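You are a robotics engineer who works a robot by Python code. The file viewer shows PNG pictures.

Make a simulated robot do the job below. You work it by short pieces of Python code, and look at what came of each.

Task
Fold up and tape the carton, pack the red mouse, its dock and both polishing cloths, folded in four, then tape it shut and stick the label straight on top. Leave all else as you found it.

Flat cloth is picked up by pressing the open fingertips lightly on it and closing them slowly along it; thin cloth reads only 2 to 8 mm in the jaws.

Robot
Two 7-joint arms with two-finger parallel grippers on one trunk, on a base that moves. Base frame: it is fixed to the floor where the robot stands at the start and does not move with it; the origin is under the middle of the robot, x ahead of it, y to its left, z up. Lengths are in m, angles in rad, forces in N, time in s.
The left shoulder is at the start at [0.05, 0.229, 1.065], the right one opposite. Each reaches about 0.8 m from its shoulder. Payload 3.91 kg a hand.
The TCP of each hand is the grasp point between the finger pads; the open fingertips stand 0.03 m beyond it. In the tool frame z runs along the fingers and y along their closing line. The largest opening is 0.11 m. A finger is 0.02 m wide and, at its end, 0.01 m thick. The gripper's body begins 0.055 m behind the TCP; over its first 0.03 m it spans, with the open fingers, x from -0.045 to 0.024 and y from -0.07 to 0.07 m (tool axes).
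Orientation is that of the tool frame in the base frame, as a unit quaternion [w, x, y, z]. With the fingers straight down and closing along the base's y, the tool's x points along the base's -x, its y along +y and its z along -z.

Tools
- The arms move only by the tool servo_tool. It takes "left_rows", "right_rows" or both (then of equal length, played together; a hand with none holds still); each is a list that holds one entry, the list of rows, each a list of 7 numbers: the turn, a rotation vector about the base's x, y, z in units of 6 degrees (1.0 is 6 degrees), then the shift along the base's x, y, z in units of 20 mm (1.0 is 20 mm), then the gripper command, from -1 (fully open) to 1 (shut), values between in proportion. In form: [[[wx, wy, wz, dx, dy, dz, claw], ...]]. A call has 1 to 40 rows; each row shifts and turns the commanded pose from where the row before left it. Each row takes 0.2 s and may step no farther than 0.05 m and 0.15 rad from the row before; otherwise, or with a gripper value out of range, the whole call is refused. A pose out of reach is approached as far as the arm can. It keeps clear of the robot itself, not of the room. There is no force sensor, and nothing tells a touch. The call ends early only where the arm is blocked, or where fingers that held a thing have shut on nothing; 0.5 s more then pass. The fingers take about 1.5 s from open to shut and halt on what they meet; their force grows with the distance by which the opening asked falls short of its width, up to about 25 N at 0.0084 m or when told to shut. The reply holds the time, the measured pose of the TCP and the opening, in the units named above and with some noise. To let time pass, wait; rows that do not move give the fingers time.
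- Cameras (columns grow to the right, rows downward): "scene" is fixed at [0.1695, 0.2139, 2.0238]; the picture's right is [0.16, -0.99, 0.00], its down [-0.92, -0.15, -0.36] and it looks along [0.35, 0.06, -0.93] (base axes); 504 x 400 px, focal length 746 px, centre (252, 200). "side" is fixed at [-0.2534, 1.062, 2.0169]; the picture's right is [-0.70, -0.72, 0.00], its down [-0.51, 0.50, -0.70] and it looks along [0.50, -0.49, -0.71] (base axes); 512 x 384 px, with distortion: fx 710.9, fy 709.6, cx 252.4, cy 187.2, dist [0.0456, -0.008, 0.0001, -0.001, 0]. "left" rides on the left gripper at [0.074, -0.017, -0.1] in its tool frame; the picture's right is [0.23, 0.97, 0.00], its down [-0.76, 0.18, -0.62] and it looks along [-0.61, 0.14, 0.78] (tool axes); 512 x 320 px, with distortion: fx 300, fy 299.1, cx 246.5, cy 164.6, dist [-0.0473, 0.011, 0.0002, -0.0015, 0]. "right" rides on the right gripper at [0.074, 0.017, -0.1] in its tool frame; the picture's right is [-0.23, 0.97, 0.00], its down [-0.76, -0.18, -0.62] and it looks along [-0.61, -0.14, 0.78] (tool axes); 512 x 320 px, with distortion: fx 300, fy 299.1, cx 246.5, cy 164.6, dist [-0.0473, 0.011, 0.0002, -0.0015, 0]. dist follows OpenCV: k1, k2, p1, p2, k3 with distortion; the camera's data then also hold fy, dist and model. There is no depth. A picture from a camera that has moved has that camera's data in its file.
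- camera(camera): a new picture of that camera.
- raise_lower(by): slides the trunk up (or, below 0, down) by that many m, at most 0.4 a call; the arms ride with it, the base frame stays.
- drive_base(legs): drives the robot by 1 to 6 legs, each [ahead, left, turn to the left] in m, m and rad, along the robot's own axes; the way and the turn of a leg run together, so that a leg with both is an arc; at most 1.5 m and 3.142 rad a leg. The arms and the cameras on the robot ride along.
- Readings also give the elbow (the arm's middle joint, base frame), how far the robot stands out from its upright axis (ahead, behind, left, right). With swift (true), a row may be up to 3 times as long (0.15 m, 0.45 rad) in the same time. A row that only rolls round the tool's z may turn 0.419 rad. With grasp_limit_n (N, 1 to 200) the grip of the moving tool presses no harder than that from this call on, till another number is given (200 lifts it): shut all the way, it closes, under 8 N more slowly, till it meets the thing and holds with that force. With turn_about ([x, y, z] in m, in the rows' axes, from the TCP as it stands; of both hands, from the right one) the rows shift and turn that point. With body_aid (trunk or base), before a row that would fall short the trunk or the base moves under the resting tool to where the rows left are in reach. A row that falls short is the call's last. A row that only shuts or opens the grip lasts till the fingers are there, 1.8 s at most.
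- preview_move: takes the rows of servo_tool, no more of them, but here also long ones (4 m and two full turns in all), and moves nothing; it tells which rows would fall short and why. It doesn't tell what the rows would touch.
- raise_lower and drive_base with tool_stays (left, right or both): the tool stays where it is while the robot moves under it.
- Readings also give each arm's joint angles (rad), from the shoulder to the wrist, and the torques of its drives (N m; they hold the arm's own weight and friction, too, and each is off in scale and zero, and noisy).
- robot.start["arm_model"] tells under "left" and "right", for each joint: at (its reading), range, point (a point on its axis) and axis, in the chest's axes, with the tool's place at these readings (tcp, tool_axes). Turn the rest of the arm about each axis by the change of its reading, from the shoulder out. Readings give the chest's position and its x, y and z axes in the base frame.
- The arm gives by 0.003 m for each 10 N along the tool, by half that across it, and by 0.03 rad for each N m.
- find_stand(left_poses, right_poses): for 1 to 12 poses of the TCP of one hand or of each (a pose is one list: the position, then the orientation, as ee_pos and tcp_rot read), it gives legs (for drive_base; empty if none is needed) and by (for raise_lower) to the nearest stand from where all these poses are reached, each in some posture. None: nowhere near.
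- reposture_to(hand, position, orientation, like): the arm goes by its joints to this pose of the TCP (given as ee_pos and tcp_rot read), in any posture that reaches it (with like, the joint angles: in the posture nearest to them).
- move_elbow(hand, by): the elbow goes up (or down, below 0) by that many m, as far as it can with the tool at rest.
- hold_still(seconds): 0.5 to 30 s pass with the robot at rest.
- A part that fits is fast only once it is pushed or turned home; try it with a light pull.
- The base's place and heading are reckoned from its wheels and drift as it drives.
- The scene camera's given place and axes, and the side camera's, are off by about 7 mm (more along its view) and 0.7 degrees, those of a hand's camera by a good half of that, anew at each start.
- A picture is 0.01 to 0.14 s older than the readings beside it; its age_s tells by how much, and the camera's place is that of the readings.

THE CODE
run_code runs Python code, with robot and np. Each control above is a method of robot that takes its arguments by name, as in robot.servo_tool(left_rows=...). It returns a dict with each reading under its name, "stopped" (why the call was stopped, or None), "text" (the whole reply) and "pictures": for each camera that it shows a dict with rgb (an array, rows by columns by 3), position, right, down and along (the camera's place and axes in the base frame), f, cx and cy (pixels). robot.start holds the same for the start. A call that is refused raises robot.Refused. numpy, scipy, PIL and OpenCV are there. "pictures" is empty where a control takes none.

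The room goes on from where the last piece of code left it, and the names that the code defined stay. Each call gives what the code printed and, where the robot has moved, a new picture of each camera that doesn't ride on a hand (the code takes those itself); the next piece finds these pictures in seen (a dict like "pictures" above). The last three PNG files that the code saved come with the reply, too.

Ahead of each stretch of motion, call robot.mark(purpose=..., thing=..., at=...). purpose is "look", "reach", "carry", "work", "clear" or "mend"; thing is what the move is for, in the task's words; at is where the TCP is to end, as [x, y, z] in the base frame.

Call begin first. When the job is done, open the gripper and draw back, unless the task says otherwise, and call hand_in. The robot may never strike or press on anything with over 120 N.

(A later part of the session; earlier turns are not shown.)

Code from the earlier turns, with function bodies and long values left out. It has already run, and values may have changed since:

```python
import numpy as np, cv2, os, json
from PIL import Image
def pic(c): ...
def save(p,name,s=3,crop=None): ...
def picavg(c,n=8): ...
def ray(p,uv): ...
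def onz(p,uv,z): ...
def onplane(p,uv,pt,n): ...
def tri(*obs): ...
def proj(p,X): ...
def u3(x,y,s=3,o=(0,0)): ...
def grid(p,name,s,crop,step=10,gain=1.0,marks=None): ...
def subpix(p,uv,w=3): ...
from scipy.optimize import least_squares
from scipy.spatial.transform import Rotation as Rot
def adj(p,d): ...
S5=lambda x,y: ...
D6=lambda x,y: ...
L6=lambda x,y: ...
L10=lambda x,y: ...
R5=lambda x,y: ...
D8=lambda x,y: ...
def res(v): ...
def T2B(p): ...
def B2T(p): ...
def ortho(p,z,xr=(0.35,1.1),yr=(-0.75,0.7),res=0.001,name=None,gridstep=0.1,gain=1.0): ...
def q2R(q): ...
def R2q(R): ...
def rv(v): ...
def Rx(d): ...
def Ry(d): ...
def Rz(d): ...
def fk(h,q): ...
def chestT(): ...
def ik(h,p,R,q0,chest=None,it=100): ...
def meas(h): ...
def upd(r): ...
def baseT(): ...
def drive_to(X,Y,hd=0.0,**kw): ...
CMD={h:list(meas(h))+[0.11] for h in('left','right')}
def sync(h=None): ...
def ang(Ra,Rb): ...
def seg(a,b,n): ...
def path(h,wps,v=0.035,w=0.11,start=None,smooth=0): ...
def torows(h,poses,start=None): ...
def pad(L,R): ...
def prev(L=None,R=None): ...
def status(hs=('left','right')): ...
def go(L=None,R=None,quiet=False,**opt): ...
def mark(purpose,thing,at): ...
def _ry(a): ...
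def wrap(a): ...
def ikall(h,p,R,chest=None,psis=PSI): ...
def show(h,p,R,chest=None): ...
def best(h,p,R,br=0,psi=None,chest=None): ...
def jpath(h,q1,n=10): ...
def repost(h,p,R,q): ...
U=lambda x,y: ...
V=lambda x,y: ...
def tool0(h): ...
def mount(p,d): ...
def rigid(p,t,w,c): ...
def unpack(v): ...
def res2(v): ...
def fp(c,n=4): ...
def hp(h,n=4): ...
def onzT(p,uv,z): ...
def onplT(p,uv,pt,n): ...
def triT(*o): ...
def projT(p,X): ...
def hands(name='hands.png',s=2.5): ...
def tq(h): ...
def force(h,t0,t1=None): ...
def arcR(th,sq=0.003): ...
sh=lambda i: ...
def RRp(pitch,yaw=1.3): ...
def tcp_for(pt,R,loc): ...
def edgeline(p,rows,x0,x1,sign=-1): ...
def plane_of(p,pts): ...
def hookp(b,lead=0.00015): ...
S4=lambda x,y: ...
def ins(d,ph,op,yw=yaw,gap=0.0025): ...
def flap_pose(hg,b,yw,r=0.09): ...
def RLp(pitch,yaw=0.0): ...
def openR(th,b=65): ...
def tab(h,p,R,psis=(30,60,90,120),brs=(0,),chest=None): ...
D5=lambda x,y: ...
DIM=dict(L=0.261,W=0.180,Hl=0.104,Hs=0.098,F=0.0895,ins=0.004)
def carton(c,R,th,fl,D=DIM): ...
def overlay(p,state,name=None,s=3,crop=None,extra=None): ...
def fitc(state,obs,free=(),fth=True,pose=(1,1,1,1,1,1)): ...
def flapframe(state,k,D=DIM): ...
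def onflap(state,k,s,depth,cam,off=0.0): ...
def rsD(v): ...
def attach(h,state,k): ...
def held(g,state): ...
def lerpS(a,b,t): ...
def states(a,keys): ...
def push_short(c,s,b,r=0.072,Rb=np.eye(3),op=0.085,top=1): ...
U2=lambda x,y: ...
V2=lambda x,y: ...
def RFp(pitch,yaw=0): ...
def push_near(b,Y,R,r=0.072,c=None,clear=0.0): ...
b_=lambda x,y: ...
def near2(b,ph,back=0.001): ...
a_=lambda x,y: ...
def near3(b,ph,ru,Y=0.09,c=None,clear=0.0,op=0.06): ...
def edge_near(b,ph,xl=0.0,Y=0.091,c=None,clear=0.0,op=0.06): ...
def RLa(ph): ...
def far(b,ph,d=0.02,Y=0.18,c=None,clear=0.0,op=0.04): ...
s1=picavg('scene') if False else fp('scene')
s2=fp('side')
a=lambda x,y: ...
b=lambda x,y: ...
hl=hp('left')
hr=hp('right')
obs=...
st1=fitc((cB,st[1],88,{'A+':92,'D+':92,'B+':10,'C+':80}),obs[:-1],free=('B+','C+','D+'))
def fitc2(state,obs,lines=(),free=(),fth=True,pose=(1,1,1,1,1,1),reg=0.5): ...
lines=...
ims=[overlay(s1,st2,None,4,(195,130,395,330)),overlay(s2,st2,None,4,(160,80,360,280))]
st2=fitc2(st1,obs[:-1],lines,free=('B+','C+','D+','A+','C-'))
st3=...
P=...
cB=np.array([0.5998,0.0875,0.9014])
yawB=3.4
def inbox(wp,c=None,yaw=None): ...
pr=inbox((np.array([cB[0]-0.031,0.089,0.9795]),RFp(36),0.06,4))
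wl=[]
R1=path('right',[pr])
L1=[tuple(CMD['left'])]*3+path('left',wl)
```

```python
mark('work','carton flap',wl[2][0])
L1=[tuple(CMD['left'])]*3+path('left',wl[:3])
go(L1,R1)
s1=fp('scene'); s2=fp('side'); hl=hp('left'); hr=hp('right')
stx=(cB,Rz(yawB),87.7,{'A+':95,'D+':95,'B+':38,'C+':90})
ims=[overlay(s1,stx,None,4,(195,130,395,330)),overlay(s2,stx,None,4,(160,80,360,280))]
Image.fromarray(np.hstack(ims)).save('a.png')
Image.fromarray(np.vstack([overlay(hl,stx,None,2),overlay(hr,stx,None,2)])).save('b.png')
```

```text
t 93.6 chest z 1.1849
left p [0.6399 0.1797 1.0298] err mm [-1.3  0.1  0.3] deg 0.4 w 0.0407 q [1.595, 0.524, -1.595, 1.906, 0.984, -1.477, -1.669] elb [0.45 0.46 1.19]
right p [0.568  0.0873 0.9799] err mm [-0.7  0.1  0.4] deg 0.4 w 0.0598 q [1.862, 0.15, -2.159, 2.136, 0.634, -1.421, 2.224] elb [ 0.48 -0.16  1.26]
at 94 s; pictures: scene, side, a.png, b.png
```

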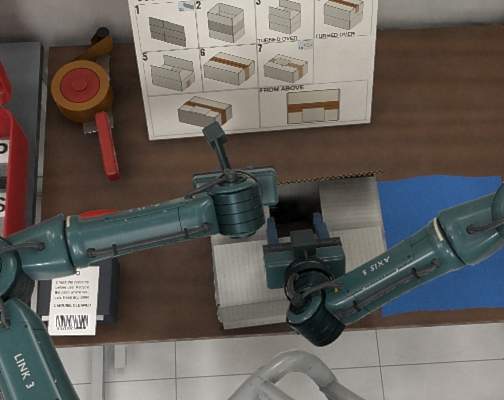

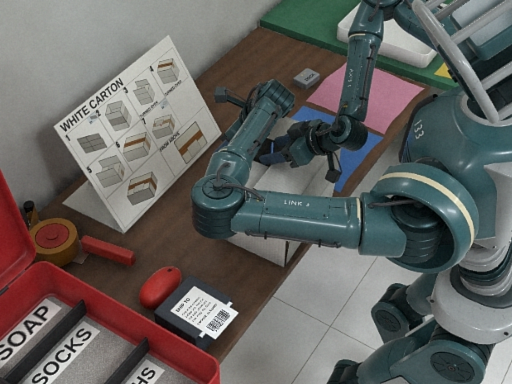

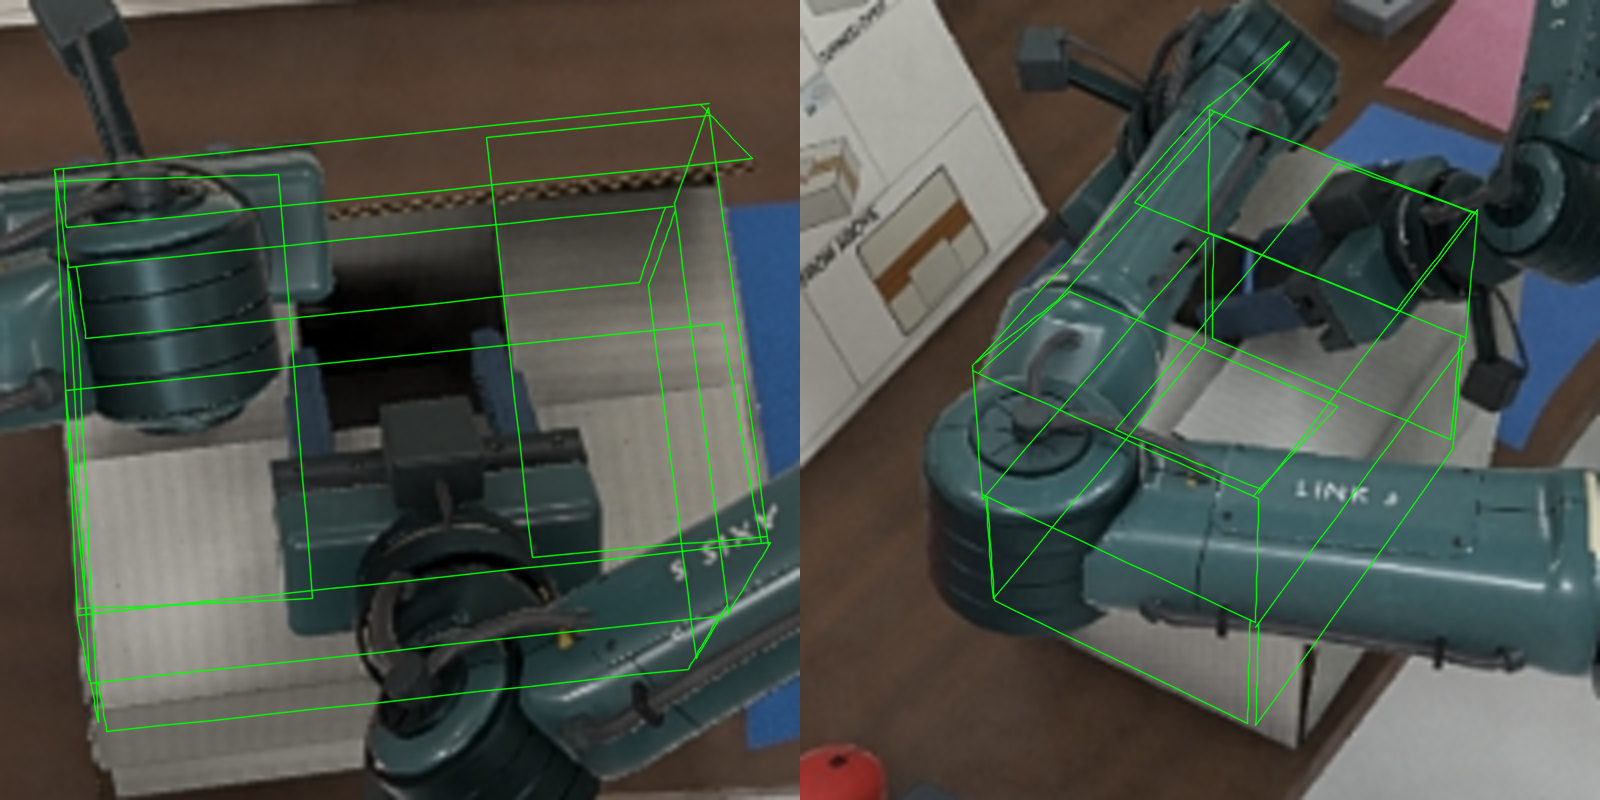

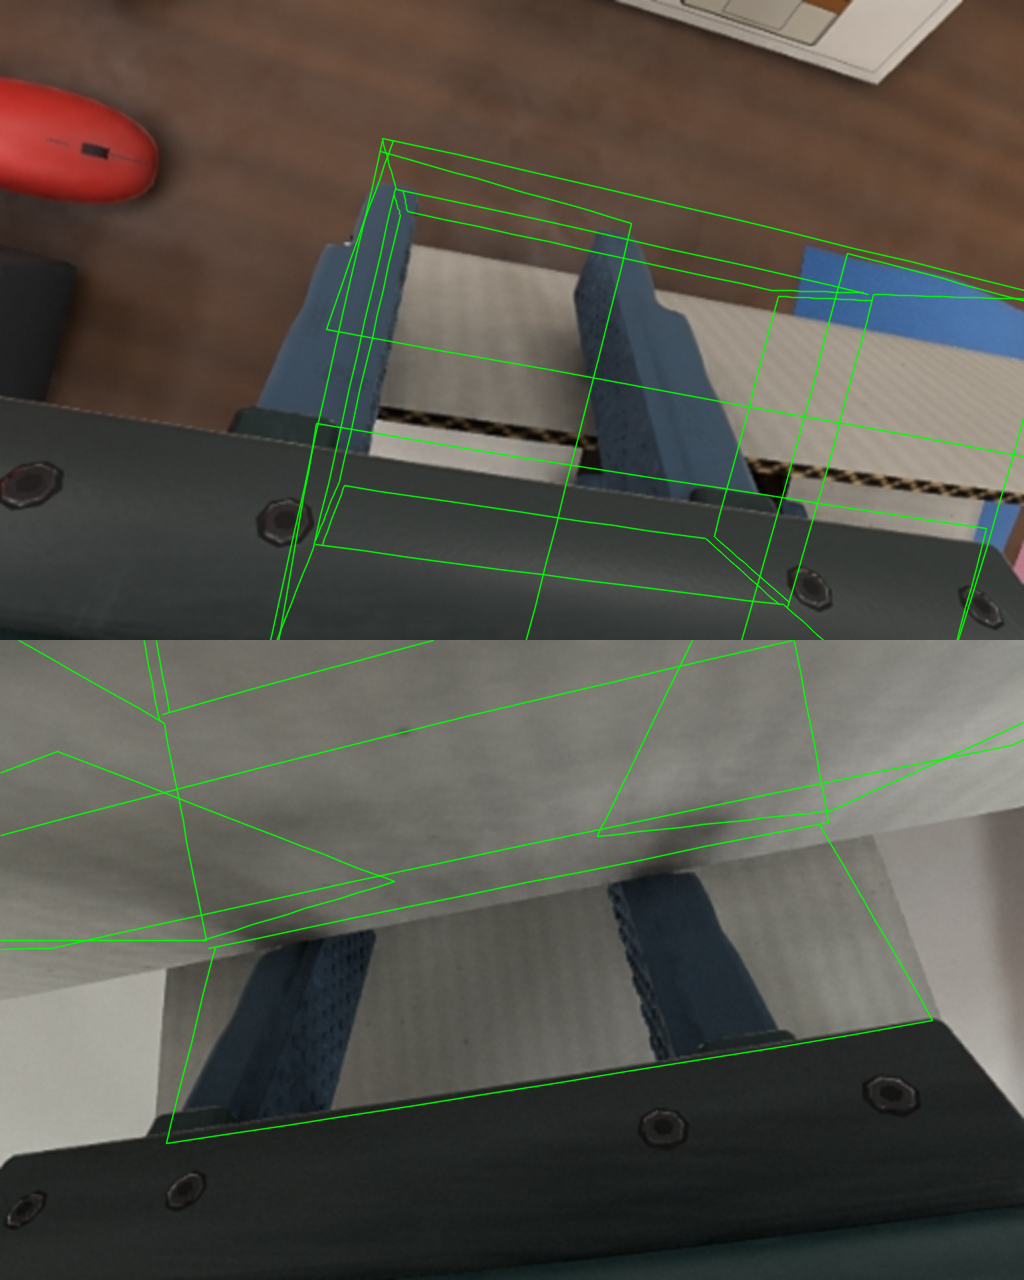

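```python
save(s1,'a.png',5,crop=(195,145,395,345)); save(s2,'b.png',5,crop=(180,90,350,280))
obs=[(s1,'B+Dt',u3(752,166,4,(195,130))),(s1,'C+At',u3(78,463,4,(195,130))),(s1,'C+Ah',u3(98,713,4,(195,130))),(s1,'C-At',u3(118,797,4,(195,130))),(s2,'C-At',u3(1299-800,748,4,(160,80))),(s1,'C+Dt',u3(753,383,4,(195,130)))]
lines=[(hl,'B+At','B+Dt',U2(385,414)),(hl,'B+At','B+Dt',U2(1015,497)),(hl,'B+Ah','B+Dh',U2(415,245)),(hl,'B+Ah','B+Dh',U2(1015,358)),
(hr,'C+At','C+Dt',V2(10,998)),(hr,'C+At','C+Dt',V2(1015,808)),(hr,'B+Dh','B+Dt',V2(162,1040)),(hr,'B+Ah','B+At',V2(905,930))]
st3=fitc2((np.array([0.575,0.085,0.9014]),Rz(3.5),87,{'A+':95,'D+':95,'B+':20,'C+':78}),obs,lines,free=('B+','C+'),pose=(1,1,0,0,0,1))
st2=fitc2(st3,obs,lines,free=('B+','C+'))
for s in(st3,st2):
  P,_=carton(*s)
  for k in('B+Ah','B+Dh','C+Ah','C+Dh','B+At','B+Dt','C+At','C+Dt','C-At','C-Dt'): print(k,np.round(P[k],4))
```

```text
c [0.5707 0.0839 0.9014] rot [0.  0.  4.4] th 87.4 {'A+': 95.0, 'D+': 95.0, 'B+': 23.7, 'C+': 79.6} res [3.  1.6 4.5 1.3 2.3 2.8] lines [ 0.8 -2.2 -0.7 -1.2  2.9 -1.9 -1.4 -0.2]
c [0.5725 0.0842 0.8951] rot [ 0.7 -1.5  4.8] th 87.7 {'A+': 95.0, 'D+': 95.0, 'B+': 22.5, 'C+': 75.5} res [2.9 0.1 3.7 0.6 0.3 1.8] lines [ 0.5 -0.2 -1.4 -0.2  0.1  0.  -0.2 -0.8]
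B+Ah [0.6516 0.2137 0.9539]
B+Dh [ 0.6712 -0.0399  0.9539]
C+Ah [0.4702 0.2078 0.9539]
C+Dh [ 0.4898 -0.0458  0.9539]
B+At [0.616  0.211  1.0352]
B+Dt [ 0.6356 -0.0427  1.0352]
C+At [0.5573 0.2145 0.9699]
C+Dt [ 0.5769 -0.0391  0.9699]
C-At [0.4702 0.2078 0.7601]
C-Dt [ 0.4898 -0.0458  0.7601]
B+Ah [0.6511 0.2141 0.9515]
B+Dh [ 0.6724 -0.0394  0.9483]
C+Ah [0.4698 0.2063 0.9468]
C+Dh [ 0.4912 -0.0472  0.9436]
B+At [0.6152 0.21   1.0326]
B+Dt [ 0.6366 -0.0435  1.0294]
C+At [0.5549 0.2131 0.9713]
C+Dt [ 0.5762 -0.0403  0.9681]
C-At [0.4747 0.2091 0.7531]
C-Dt [ 0.496  -0.0443  0.7499]
at 94 s; pictures: a.png, b.png
```

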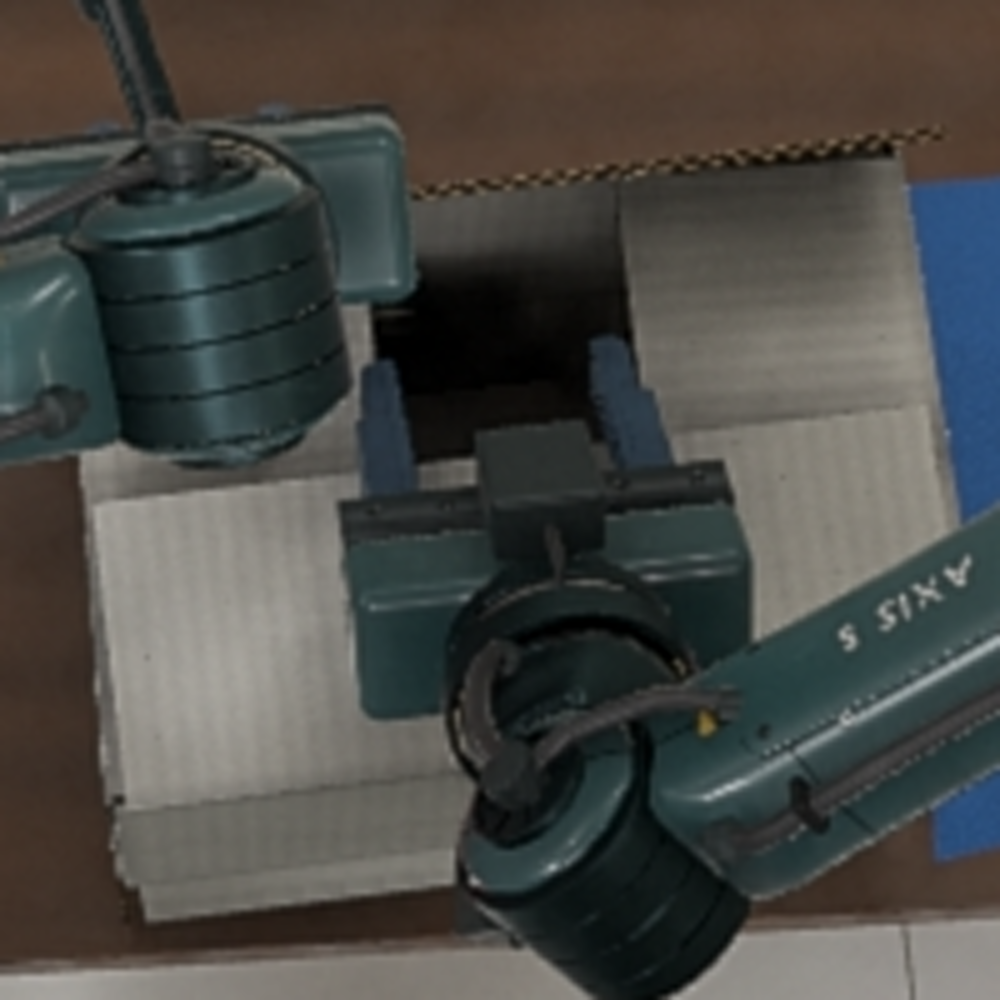

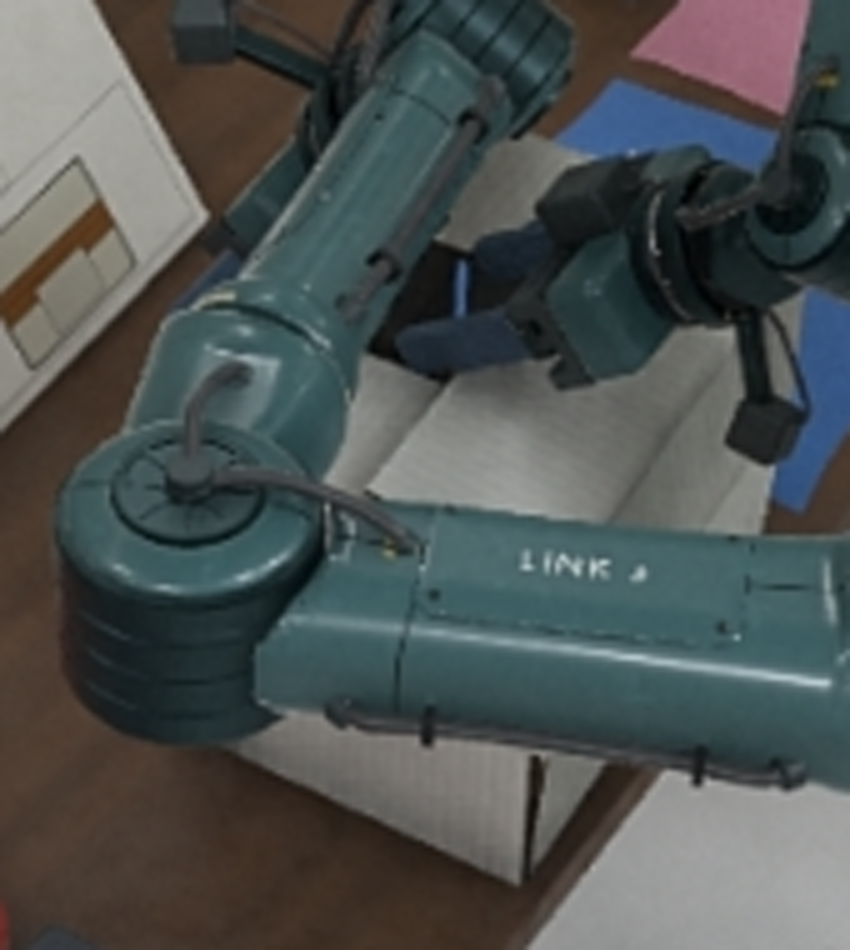

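```python
status()
cB=np.array([0.5715,0.084,0.9014]); yawB=4.5
wl0=inbox(far(-4,55,0.022,Y=0.165,c=cB,clear=0.003)); print(wl0[0])
RBR=RFp(62)
def brace(c,yaw,gap=0.0,Y=0.10,z=0.928,op=0.09):
    p=tcp_for(np.array([c[0]-DIM['W']/2-0.0016-gap,Y,z]),RBR,[-0.01,0,0.03])
    return inbox((p,RBR,op),c,yaw)
b0=brace(cB,yawB,0.008); print(b0[0])
L1=path('left',[(CMD['left'][0]+[0.018,0,0.010],None,None,2),(wl0[0],wl0[1],0.04,2)])
R1=path('right',[(CMD['right'][0]+[0.008,0,0.022],None,None,2),([0.572,0.088,1.04],Rz(yawB)@RFp(42),None,2),([0.53,0.09,1.058],Rz(yawB)@RFp(52),0.075,2),([0.465,0.09,1.02],b0[1],0.09,2),(b0[0]+[-0.004,0,0.025],b0[1],0.09,2),(b0[0],b0[1],0.09,1)],smooth=1)
prev(L1,R1)
for e in R1: print(np.round(e[0],3), 'tip low',np.round(e[0]+e[1]@[0.01,0,0.03],3))
```

```text
left p [0.6399 0.1797 1.0298] err mm [-1.3  0.1  0.3] deg 0.4 w 0.0407 q [1.595, 0.524, -1.595, 1.906, 0.984, -1.477, -1.669] elb [0.45 0.46 1.19]
right p [0.568  0.0873 0.9799] err mm [-0.7  0.1  0.4] deg 0.4 w 0.0598 q [1.862, 0.15, -2.159, 2.136, 0.634, -1.421, 2.224] elb [ 0.48 -0.16  1.26]
[0.6694 0.173  1.0564]
[0.4474 0.0903 0.9498]
every row is in reach
[0.573 0.087 0.99 ] tip low [0.591 0.088 0.965]
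[0.575 0.087 1.004] tip low [0.594 0.088 0.978]
[0.574 0.088 1.021] tip low [0.591 0.089 0.994]
[0.567 0.088 1.037] tip low [0.583 0.089 1.01 ]
[0.551 0.089 1.049] tip low [0.564 0.09  1.02 ]
[0.527 0.09  1.051] tip low [0.538 0.091 1.021]
[0.498 0.09  1.039] tip low [0.505 0.091 1.008]
[0.47  0.09  1.019] tip low [0.476 0.09  0.988]
[0.454 0.09  0.997] tip low [0.459 0.091 0.966]
[0.447 0.09  0.974] tip low [0.452 0.091 0.943]
[0.447 0.09  0.95 ] tip low [0.453 0.091 0.919]
at 94 s; pictures: scene, side
```

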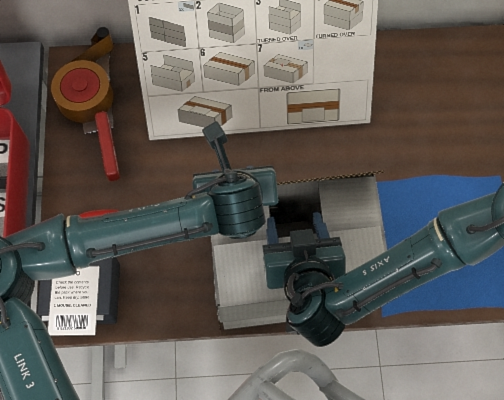

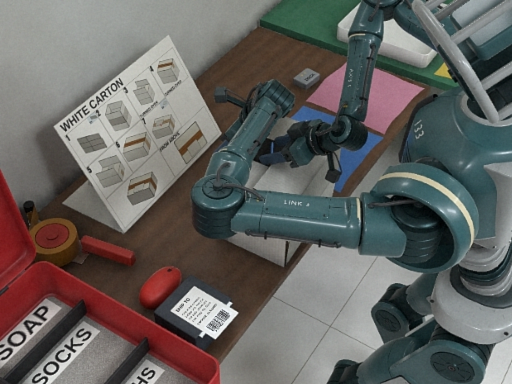

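```python
mark('mend','carton',b0[0])
R1=path('right',[(CMD['right'][0]+[0.008,0,0.022],None,None,2),([0.570,0.088,1.045],Rz(yawB)@RFp(42),None,2),([0.548,0.089,1.066],Rz(yawB)@RFp(48),0.07,1)],smooth=1)
go(L1,R1)
s1=fp('scene'); s2=fp('side'); hl=hp('left'); hr=hp('right')
stx=(cB,Rz(yawB),87.5,{'A+':90,'D+':90,'B+':0,'C+':48})
ims=[overlay(s1,stx,None,4,(195,140,395,340)),overlay(s2,stx,None,4,(160,80,360,280))]
Image.fromarray(np.hstack(ims)).save('a.png')
Image.fromarray(np.vstack([overlay(hl,stx,None,2),overlay(hr,stx,None,2)])).save('b.png')
```

```text
t 95.0 chest z 1.1852
left p [0.669  0.1727 1.0559] err mm [-0.4 -0.3 -0.5] deg 0.2 w 0.0405 q [1.634, 0.464, -1.562, 1.772, 1.035, -1.484, -1.74] elb [0.46 0.45 1.2 ]
right p [0.5475 0.0889 1.0659] err mm [-0.5 -0.1 -0.1] deg 0.2 w 0.0697 q [2.075, 0.271, -1.929, 2.168, 1.126, -1.316, 1.932] elb [ 0.45 -0.2   1.33]
at 95 s; pictures: scene, side, a.png, b.png
```

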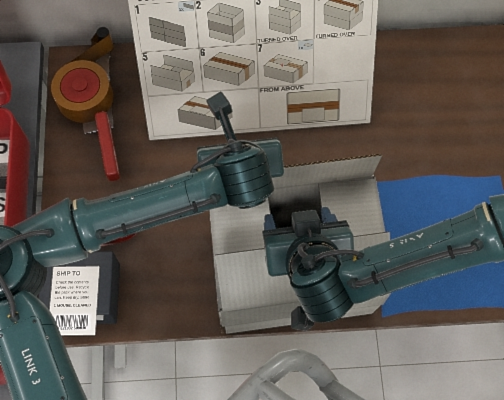

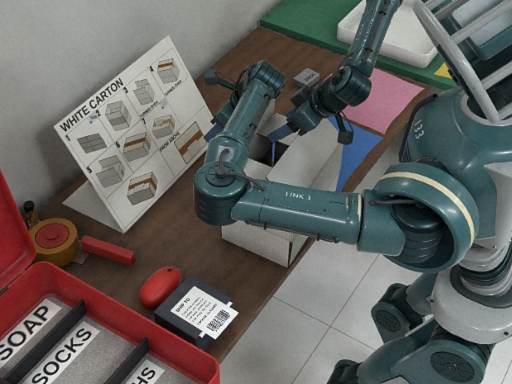

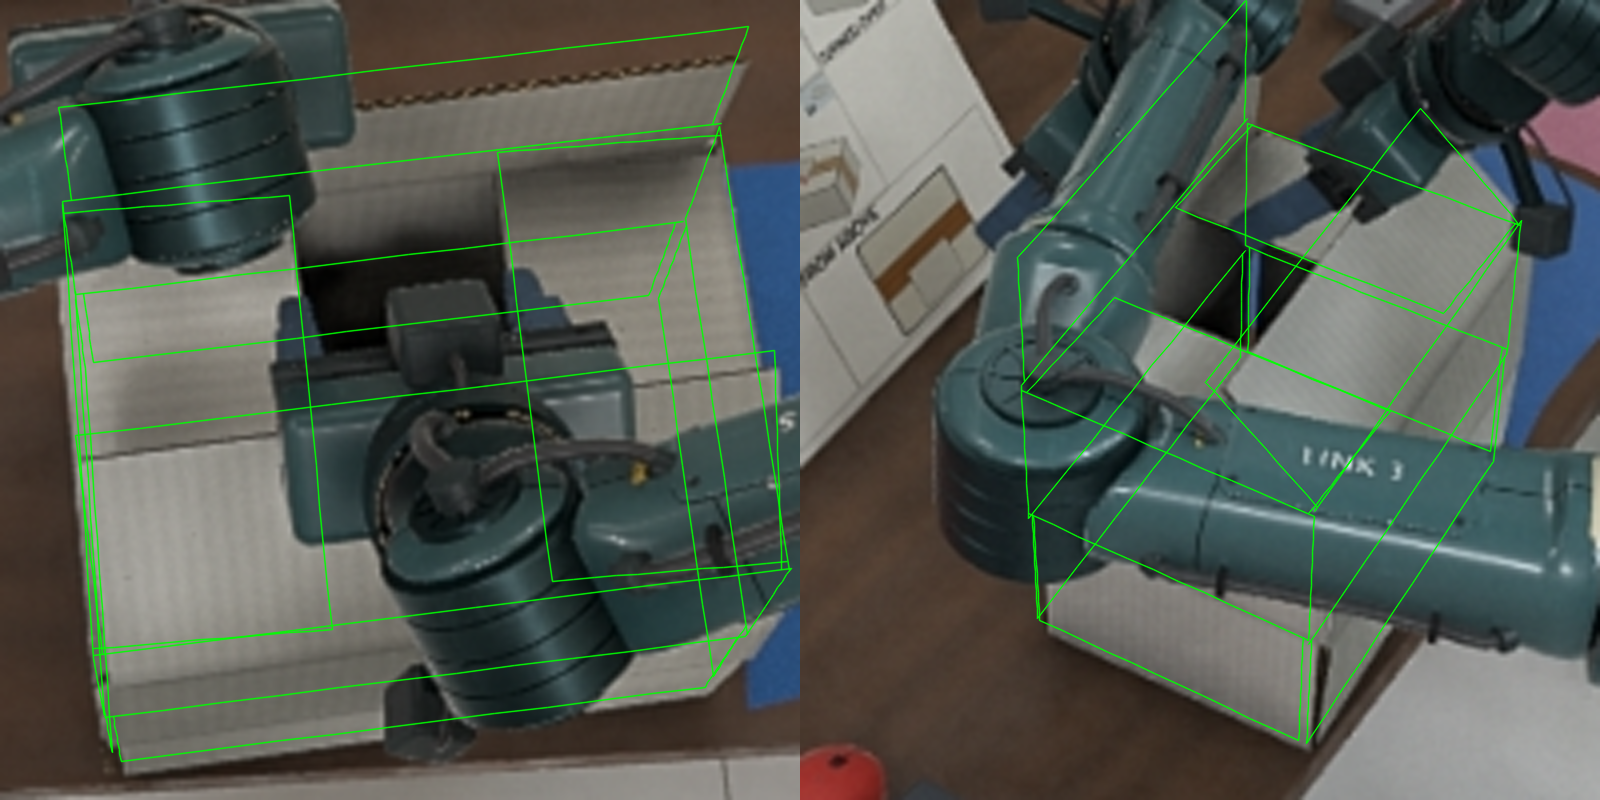

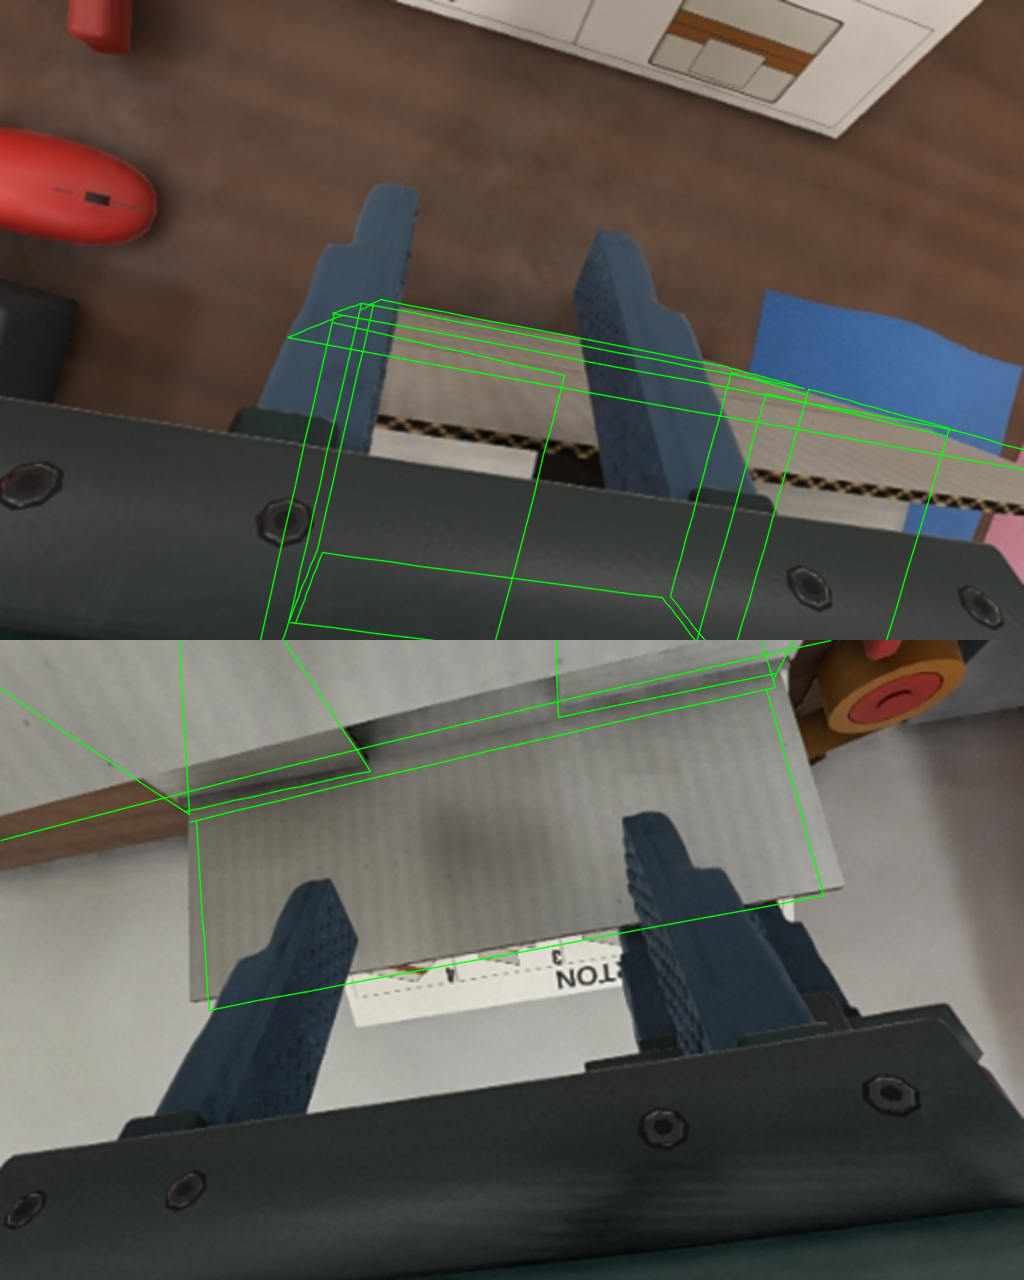

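```python
a=lambda x,y:u3(x,y,4,(195,140)); b=lambda x,y:u3(x-800,y,4,(160,80))
obs=[(s1,'B+Dt',a(749,60)),(s1,'C+At',a(82,460)),(s1,'C+Dt',a(778,368)),(s1,'C+Ah',a(103,685)),(s1,'C-At',a(126,775)),(s2,'C-At',b(1313,750)),(hr,'B+Dt',V2(191,1001)),(hr,'B+At',V2(843,888)),(hl,'B+Dh',U2(948,437))]
lines=[(hl,'B+At','B+Dt',U2(385,421)),(hl,'B+At','B+Dt',U2(1015,509)),(hl,'B+Ah','B+Dh',U2(400,309)),(hr,'C+At','C+Dt',V2(10,813)),(hr,'C+At','C+Dt',V2(700,643))]
st3=fitc2((cB,Rz(4.5),87.5,{'A+':95,'D+':95,'B+':5,'C+':50}),obs,lines,free=('B+','C+'),pose=(1,1,0,0,0,1))
st2=fitc2(st3,obs,lines,free=('B+','C+'))
st2=fitc2(st3,obs,lines,free=('B+','C+','C-'),pose=(1,1,1,0,0,1))
for s in(st3,st2):
  P,_=carton(*s)
  for k in('B+Ah','B+Dh','C+Ah','C+Dh','B+At','B+Dt','C+At','C+Dt','C-At','C-Dt'): print(k,np.round(P[k],4))
ims=[overlay(s1,st2,None,4,(195,140,395,340)),overlay(s2,st2,None,4,(160,80,360,280))]
Image.fromarray(np.hstack(ims)).save('a.png')
```

```text
c [0.5652 0.0836 0.9014] rot [0.  0.  4.9] th 87.8 {'A+': 95.0, 'D+': 95.0, 'B+': 4.6, 'C+': 49.8} res [0.9 2.5 1.9 3.2 0.6 1.6 2.3 3.1 2.8] lines [  0.7  -2.8 -17.4   2.3   0.4]
c [0.567  0.0843 0.9   ] rot [ 0.5 -1.   5.1] th 87.7 {'A+': 95.0, 'D+': 95.0, 'B+': 3.9, 'C+': 46.7} res [1.2 0.6 0.3 3.3 2.1 0.9 1.4 1.9 3.1] lines [  0.2  -1.8 -16.9   0.6  -0.2]
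c [0.5654 0.0836 0.9001] rot [0.  0.  5.1] th 87.6 {'A+': 95.0, 'D+': 95.0, 'B+': 4.7, 'C+': 47.6, 'C-': 1.0} res [0.7 1.4 1.  3.  0.5 1.1 0.9 4.9 3.3] lines [  0.8  -2.2 -17.3   2.3   0. ]
B+Ah [0.6449 0.2146 0.9539]
B+Dh [ 0.6668 -0.0388  0.9539]
C+Ah [0.4636 0.2061 0.9539]
C+Dh [ 0.4855 -0.0474  0.9539]
B+At [0.6379 0.214  1.0424]
B+Dt [ 0.6597 -0.0394  1.0424]
C+At [0.5312 0.2119 1.0112]
C+Dt [ 0.553  -0.0415  1.0112]
C-At [0.4636 0.2061 0.7601]
C-Dt [ 0.4855 -0.0474  0.7601]
B+Ah [0.6448 0.2144 0.9526]
B+Dh [ 0.6672 -0.039   0.9526]
C+Ah [0.4635 0.2061 0.9526]
C+Dh [ 0.4859 -0.0473  0.9526]
B+At [0.6376 0.2138 1.0411]
B+Dt [ 0.66   -0.0396  1.0411]
C+At [0.5288 0.2119 1.0125]
C+Dt [ 0.5512 -0.0415  1.0125]
C-At [0.465  0.2063 0.7589]
C-Dt [ 0.4874 -0.0472  0.7589]
at 95 s; pictures: a.png
```

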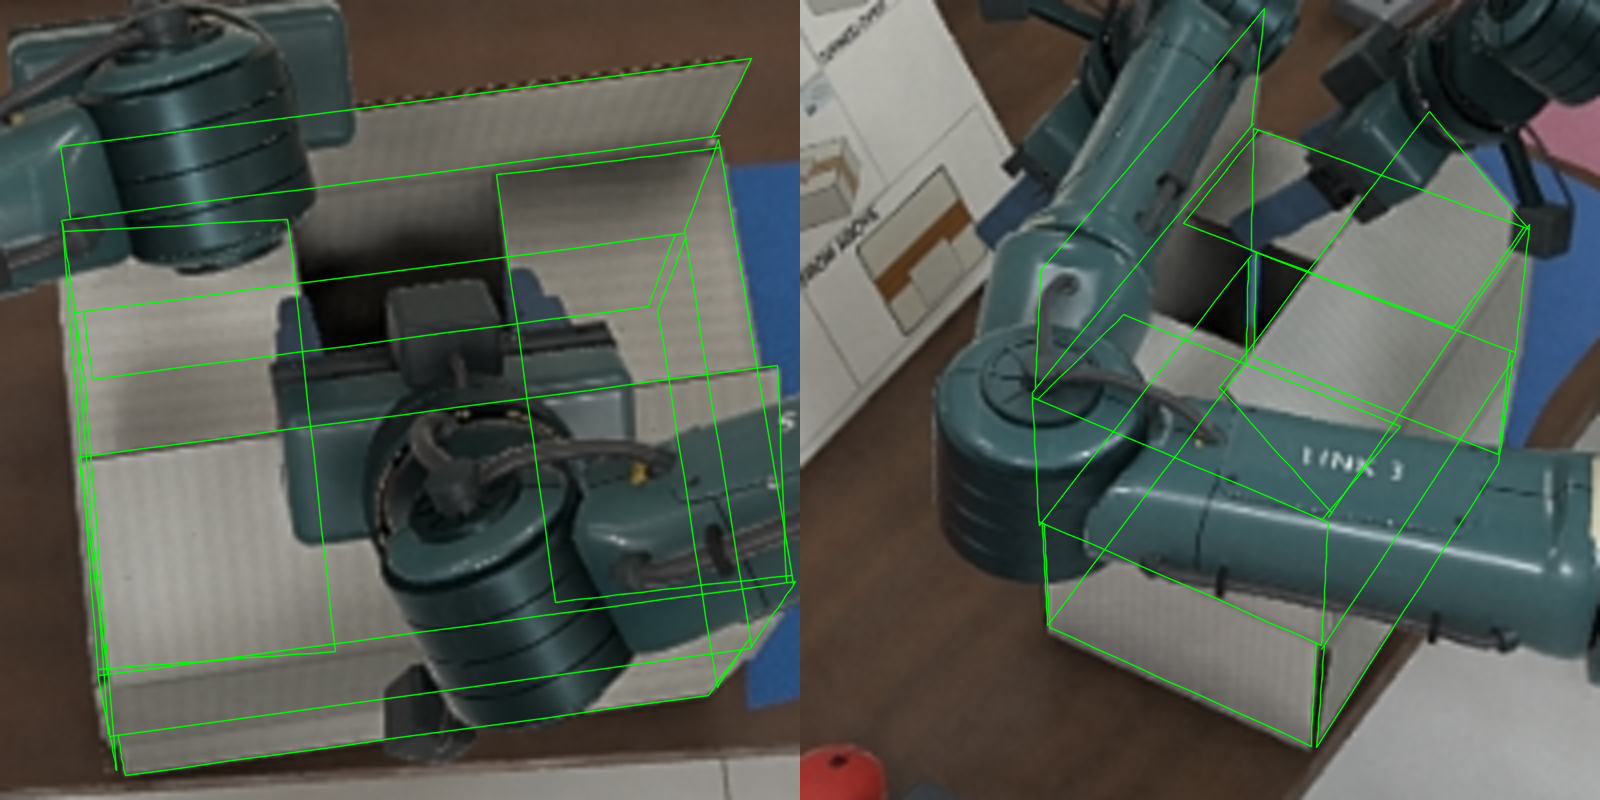

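```python
c0=np.array([0.5653,0.0836,0.9010]); c1=np.array([0.589,0.0836,0.9010]); c2=np.array([0.607,0.0836,0.9010]); c3=np.array([0.625,0.0836,0.9010])
b0=brace(c0,5,0.010,z=0.918); b1=brace(c1,3,0,z=0.918); b2=brace(c2,1.5,0,z=0.918); b3=brace(c3,0,0,z=0.918)
R1=path('right',[([0.505,0.09,1.062],Rz(5)@RFp(55),0.08,2),([0.452,0.09,1.02],b0[1],0.09,2),(b0[0]+[-0.006,0,0.03],b0[1],0.09,2),(b0[0],b0[1],0.09,1)],smooth=1)
R1+=path('right',[b1+(2,),b2+(1,),b3+(2,)],start=R1[-1])
n=len(R1)
L1=path('left',[inbox(far(4.6,55,0.02,Y=0.17,c=c1),c1,3)[:3]+(n-3,),inbox(far(16.5,55,0.02,Y=0.17,c=c2),c2,1.5),inbox(far(29,55,0.02,Y=0.17,c=c3),c3,0)[:3]+(2,)])
for e,f in zip(R1,L1): print(np.round(e[0],3), 'tip low',np.round(e[0]+e[1]@[0.01,0,0.03],3),'L',np.round(f[0],4))
prev(L1,R1)
```

```text
[0.526 0.09  1.064] tip low [0.537 0.09  1.034] L [0.6697 0.1731 1.0563]
[0.504 0.09  1.057] tip low [0.513 0.091 1.027] L [0.67   0.1733 1.0563]
[0.479 0.09  1.041] tip low [0.486 0.091 1.01 ] L [0.6703 0.1735 1.0563]
[0.456 0.09  1.019] tip low [0.461 0.09  0.988] L [0.6706 0.1737 1.0562]
[0.443 0.09  0.995] tip low [0.448 0.09  0.964] L [0.6709 0.1738 1.0562]
[0.437 0.089 0.969] tip low [0.442 0.09  0.937] L [0.6712 0.174  1.0562]
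[0.439 0.089 0.94 ] tip low [0.444 0.089 0.909] L [0.6715 0.1742 1.0561]
[0.456 0.091 0.94 ] tip low [0.461 0.092 0.909] L [0.6717 0.1743 1.0561]
[0.473 0.094 0.94 ] tip low [0.478 0.094 0.909] L [0.672  0.1745 1.0561]
[0.491 0.097 0.94 ] tip low [0.497 0.097 0.909] L [0.6742 0.1718 1.053 ]
[0.501 0.098 0.94 ] tip low [0.506 0.099 0.909] L [0.6754 0.1709 1.0494]
[0.51 0.1  0.94] tip low [0.515 0.1   0.909] L [0.6766 0.17   1.0459]
every row is in reach
at 95 s; pictures: scene, side
```

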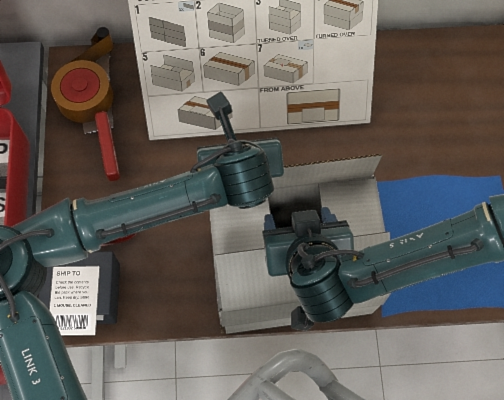

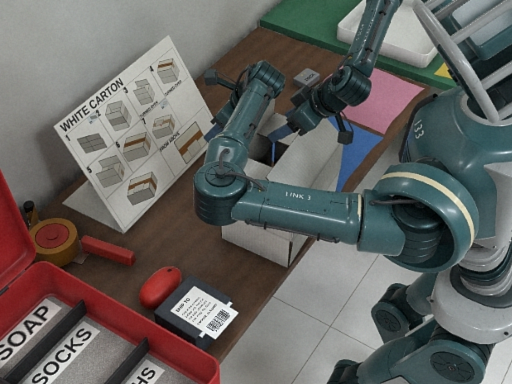

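```python
L1=L1[:-3]+[(e[0]+np.array([0.574,0,-0.819])*0.0015*(i+1),)+tuple(e[1:]) for i,e in enumerate(L1[-3:])]
mark('mend','carton',R1[-1][0])
go(L1,R1)
s1=fp('scene'); s2=fp('side'); hl=hp('left'); hr=hp('right')
stx=(c3,Rz(0),87.7,{'A+':92,'D+':92,'B+':29,'C+':48})
ims=[overlay(s1,stx,None,4,(195,120,395,320)),overlay(s2,stx,None,4,(160,80,360,280))]
Image.fromarray(np.hstack(ims)).save('a.png')
Image.fromarray(np.vstack([overlay(hl,stx,None,2),overlay(hr,stx,None,2)])).save('b.png')
```

```text
t 97.8 chest z 1.1852
left p [0.6785 0.1699 1.0442] err mm [-0.6 -0.1  2. ] deg 0.3 w 0.0405 q [1.607, 0.471, -1.573, 1.747, 1.016, -1.41, -1.82] elb [0.46 0.45 1.2 ]
right p [0.5094 0.0997 0.94  ] err mm [-0.3 -0.3  0.2] deg 0.3 w 0.0896 q [1.834, 0.131, -2.063, 2.079, 1.103, -1.248, 2.084] elb [ 0.48 -0.16  1.26]
at 98 s; pictures: scene, side, a.png, b.png
```

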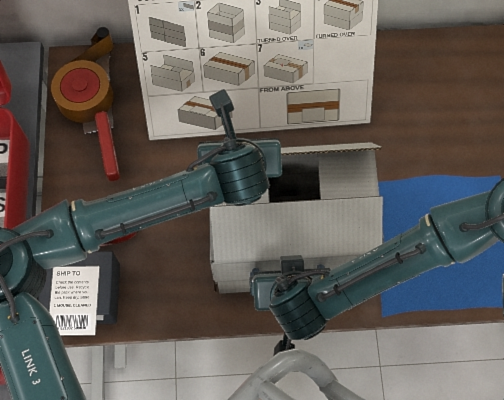

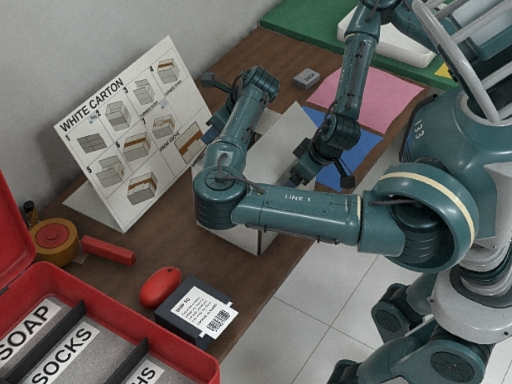

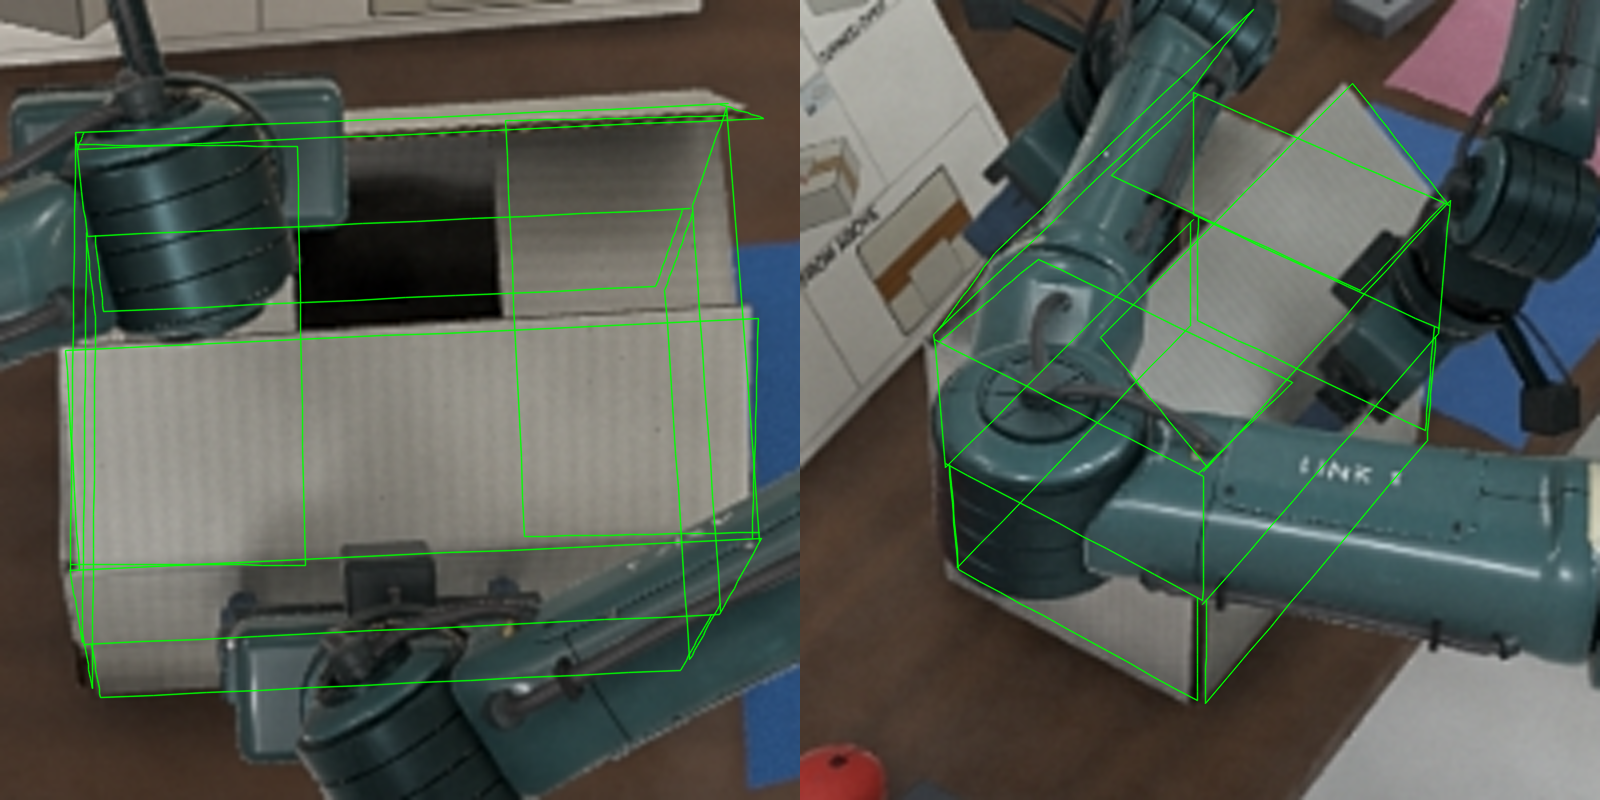

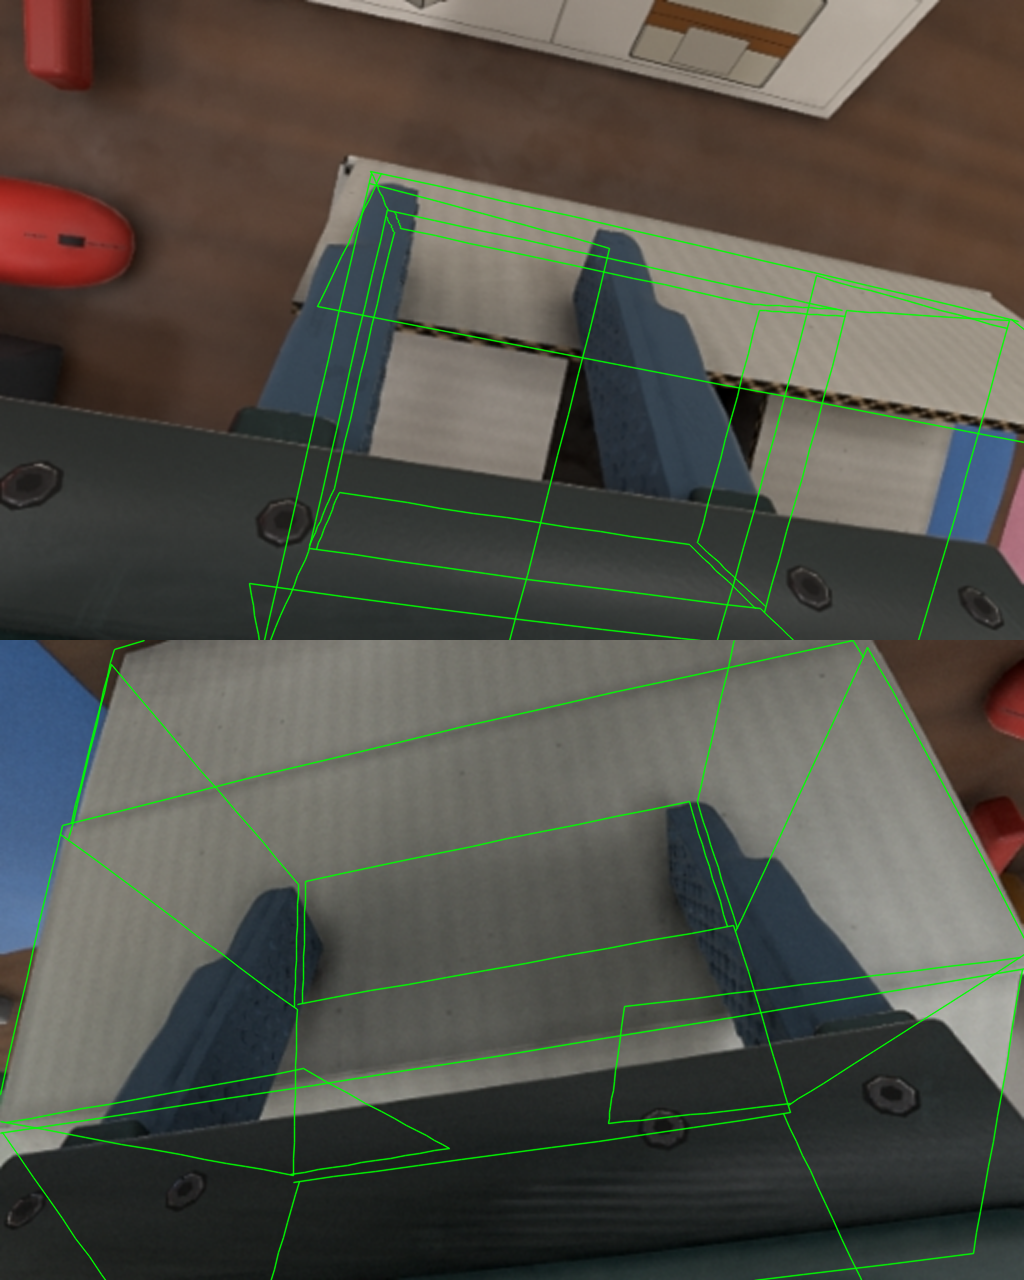

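```python
cB=np.array([0.6275,0.0885,0.9005]); yawB=0.5
wl=[inbox(far(bb,ph,dd,Y=0.175,c=cB)) for bb,ph,dd in((37,55,0.024),(46,60,0.024),(56,66,0.024),(66,73,0.024),(76,80,0.024),(85,86,0.024),(90,88,0.024))]
for w in wl: print(np.round(w[0],4))
L1=path('left',wl)
prev(L1,None)
mark('work','carton flap',L1[-1][0]); go(L1,None)
s1=fp('scene'); s2=fp('side'); hl=hp('left'); hr=hp('right')
stx=(cB,Rz(yawB),87.7,{'A+':92,'D+':92,'B+':90,'C+':48})
ims=[overlay(s1,stx,None,4,(195,120,395,320)),overlay(s2,stx,None,4,(160,80,360,280))]
Image.fromarray(np.hstack(ims)).save('a.png')
Image.fromarray(np.vstack([overlay(hl,stx,None,2),overlay(hr,stx,None,2)])).save('b.png')
```

```text
[0.6708 0.1754 1.036 ]
[0.6657 0.1754 1.0301]
[0.6616 0.1753 1.022 ]
[0.6597 0.1753 1.0124]
[0.6596 0.1753 1.0015]
[0.661  0.1753 0.9909]
[0.6616 0.1753 0.9849]
every row is in reach
t 99.6 chest z 1.1852
left p [0.6611 0.1746 0.988 ] err mm [-0.5 -0.7  3.1] deg 0.3 w 0.0405 q [1.517, 0.349, -1.511, 1.351, 1.48, -1.585, -2.145] elb [0.47 0.41 1.17]
at 100 s; pictures: scene, side, a.png, b.png
```

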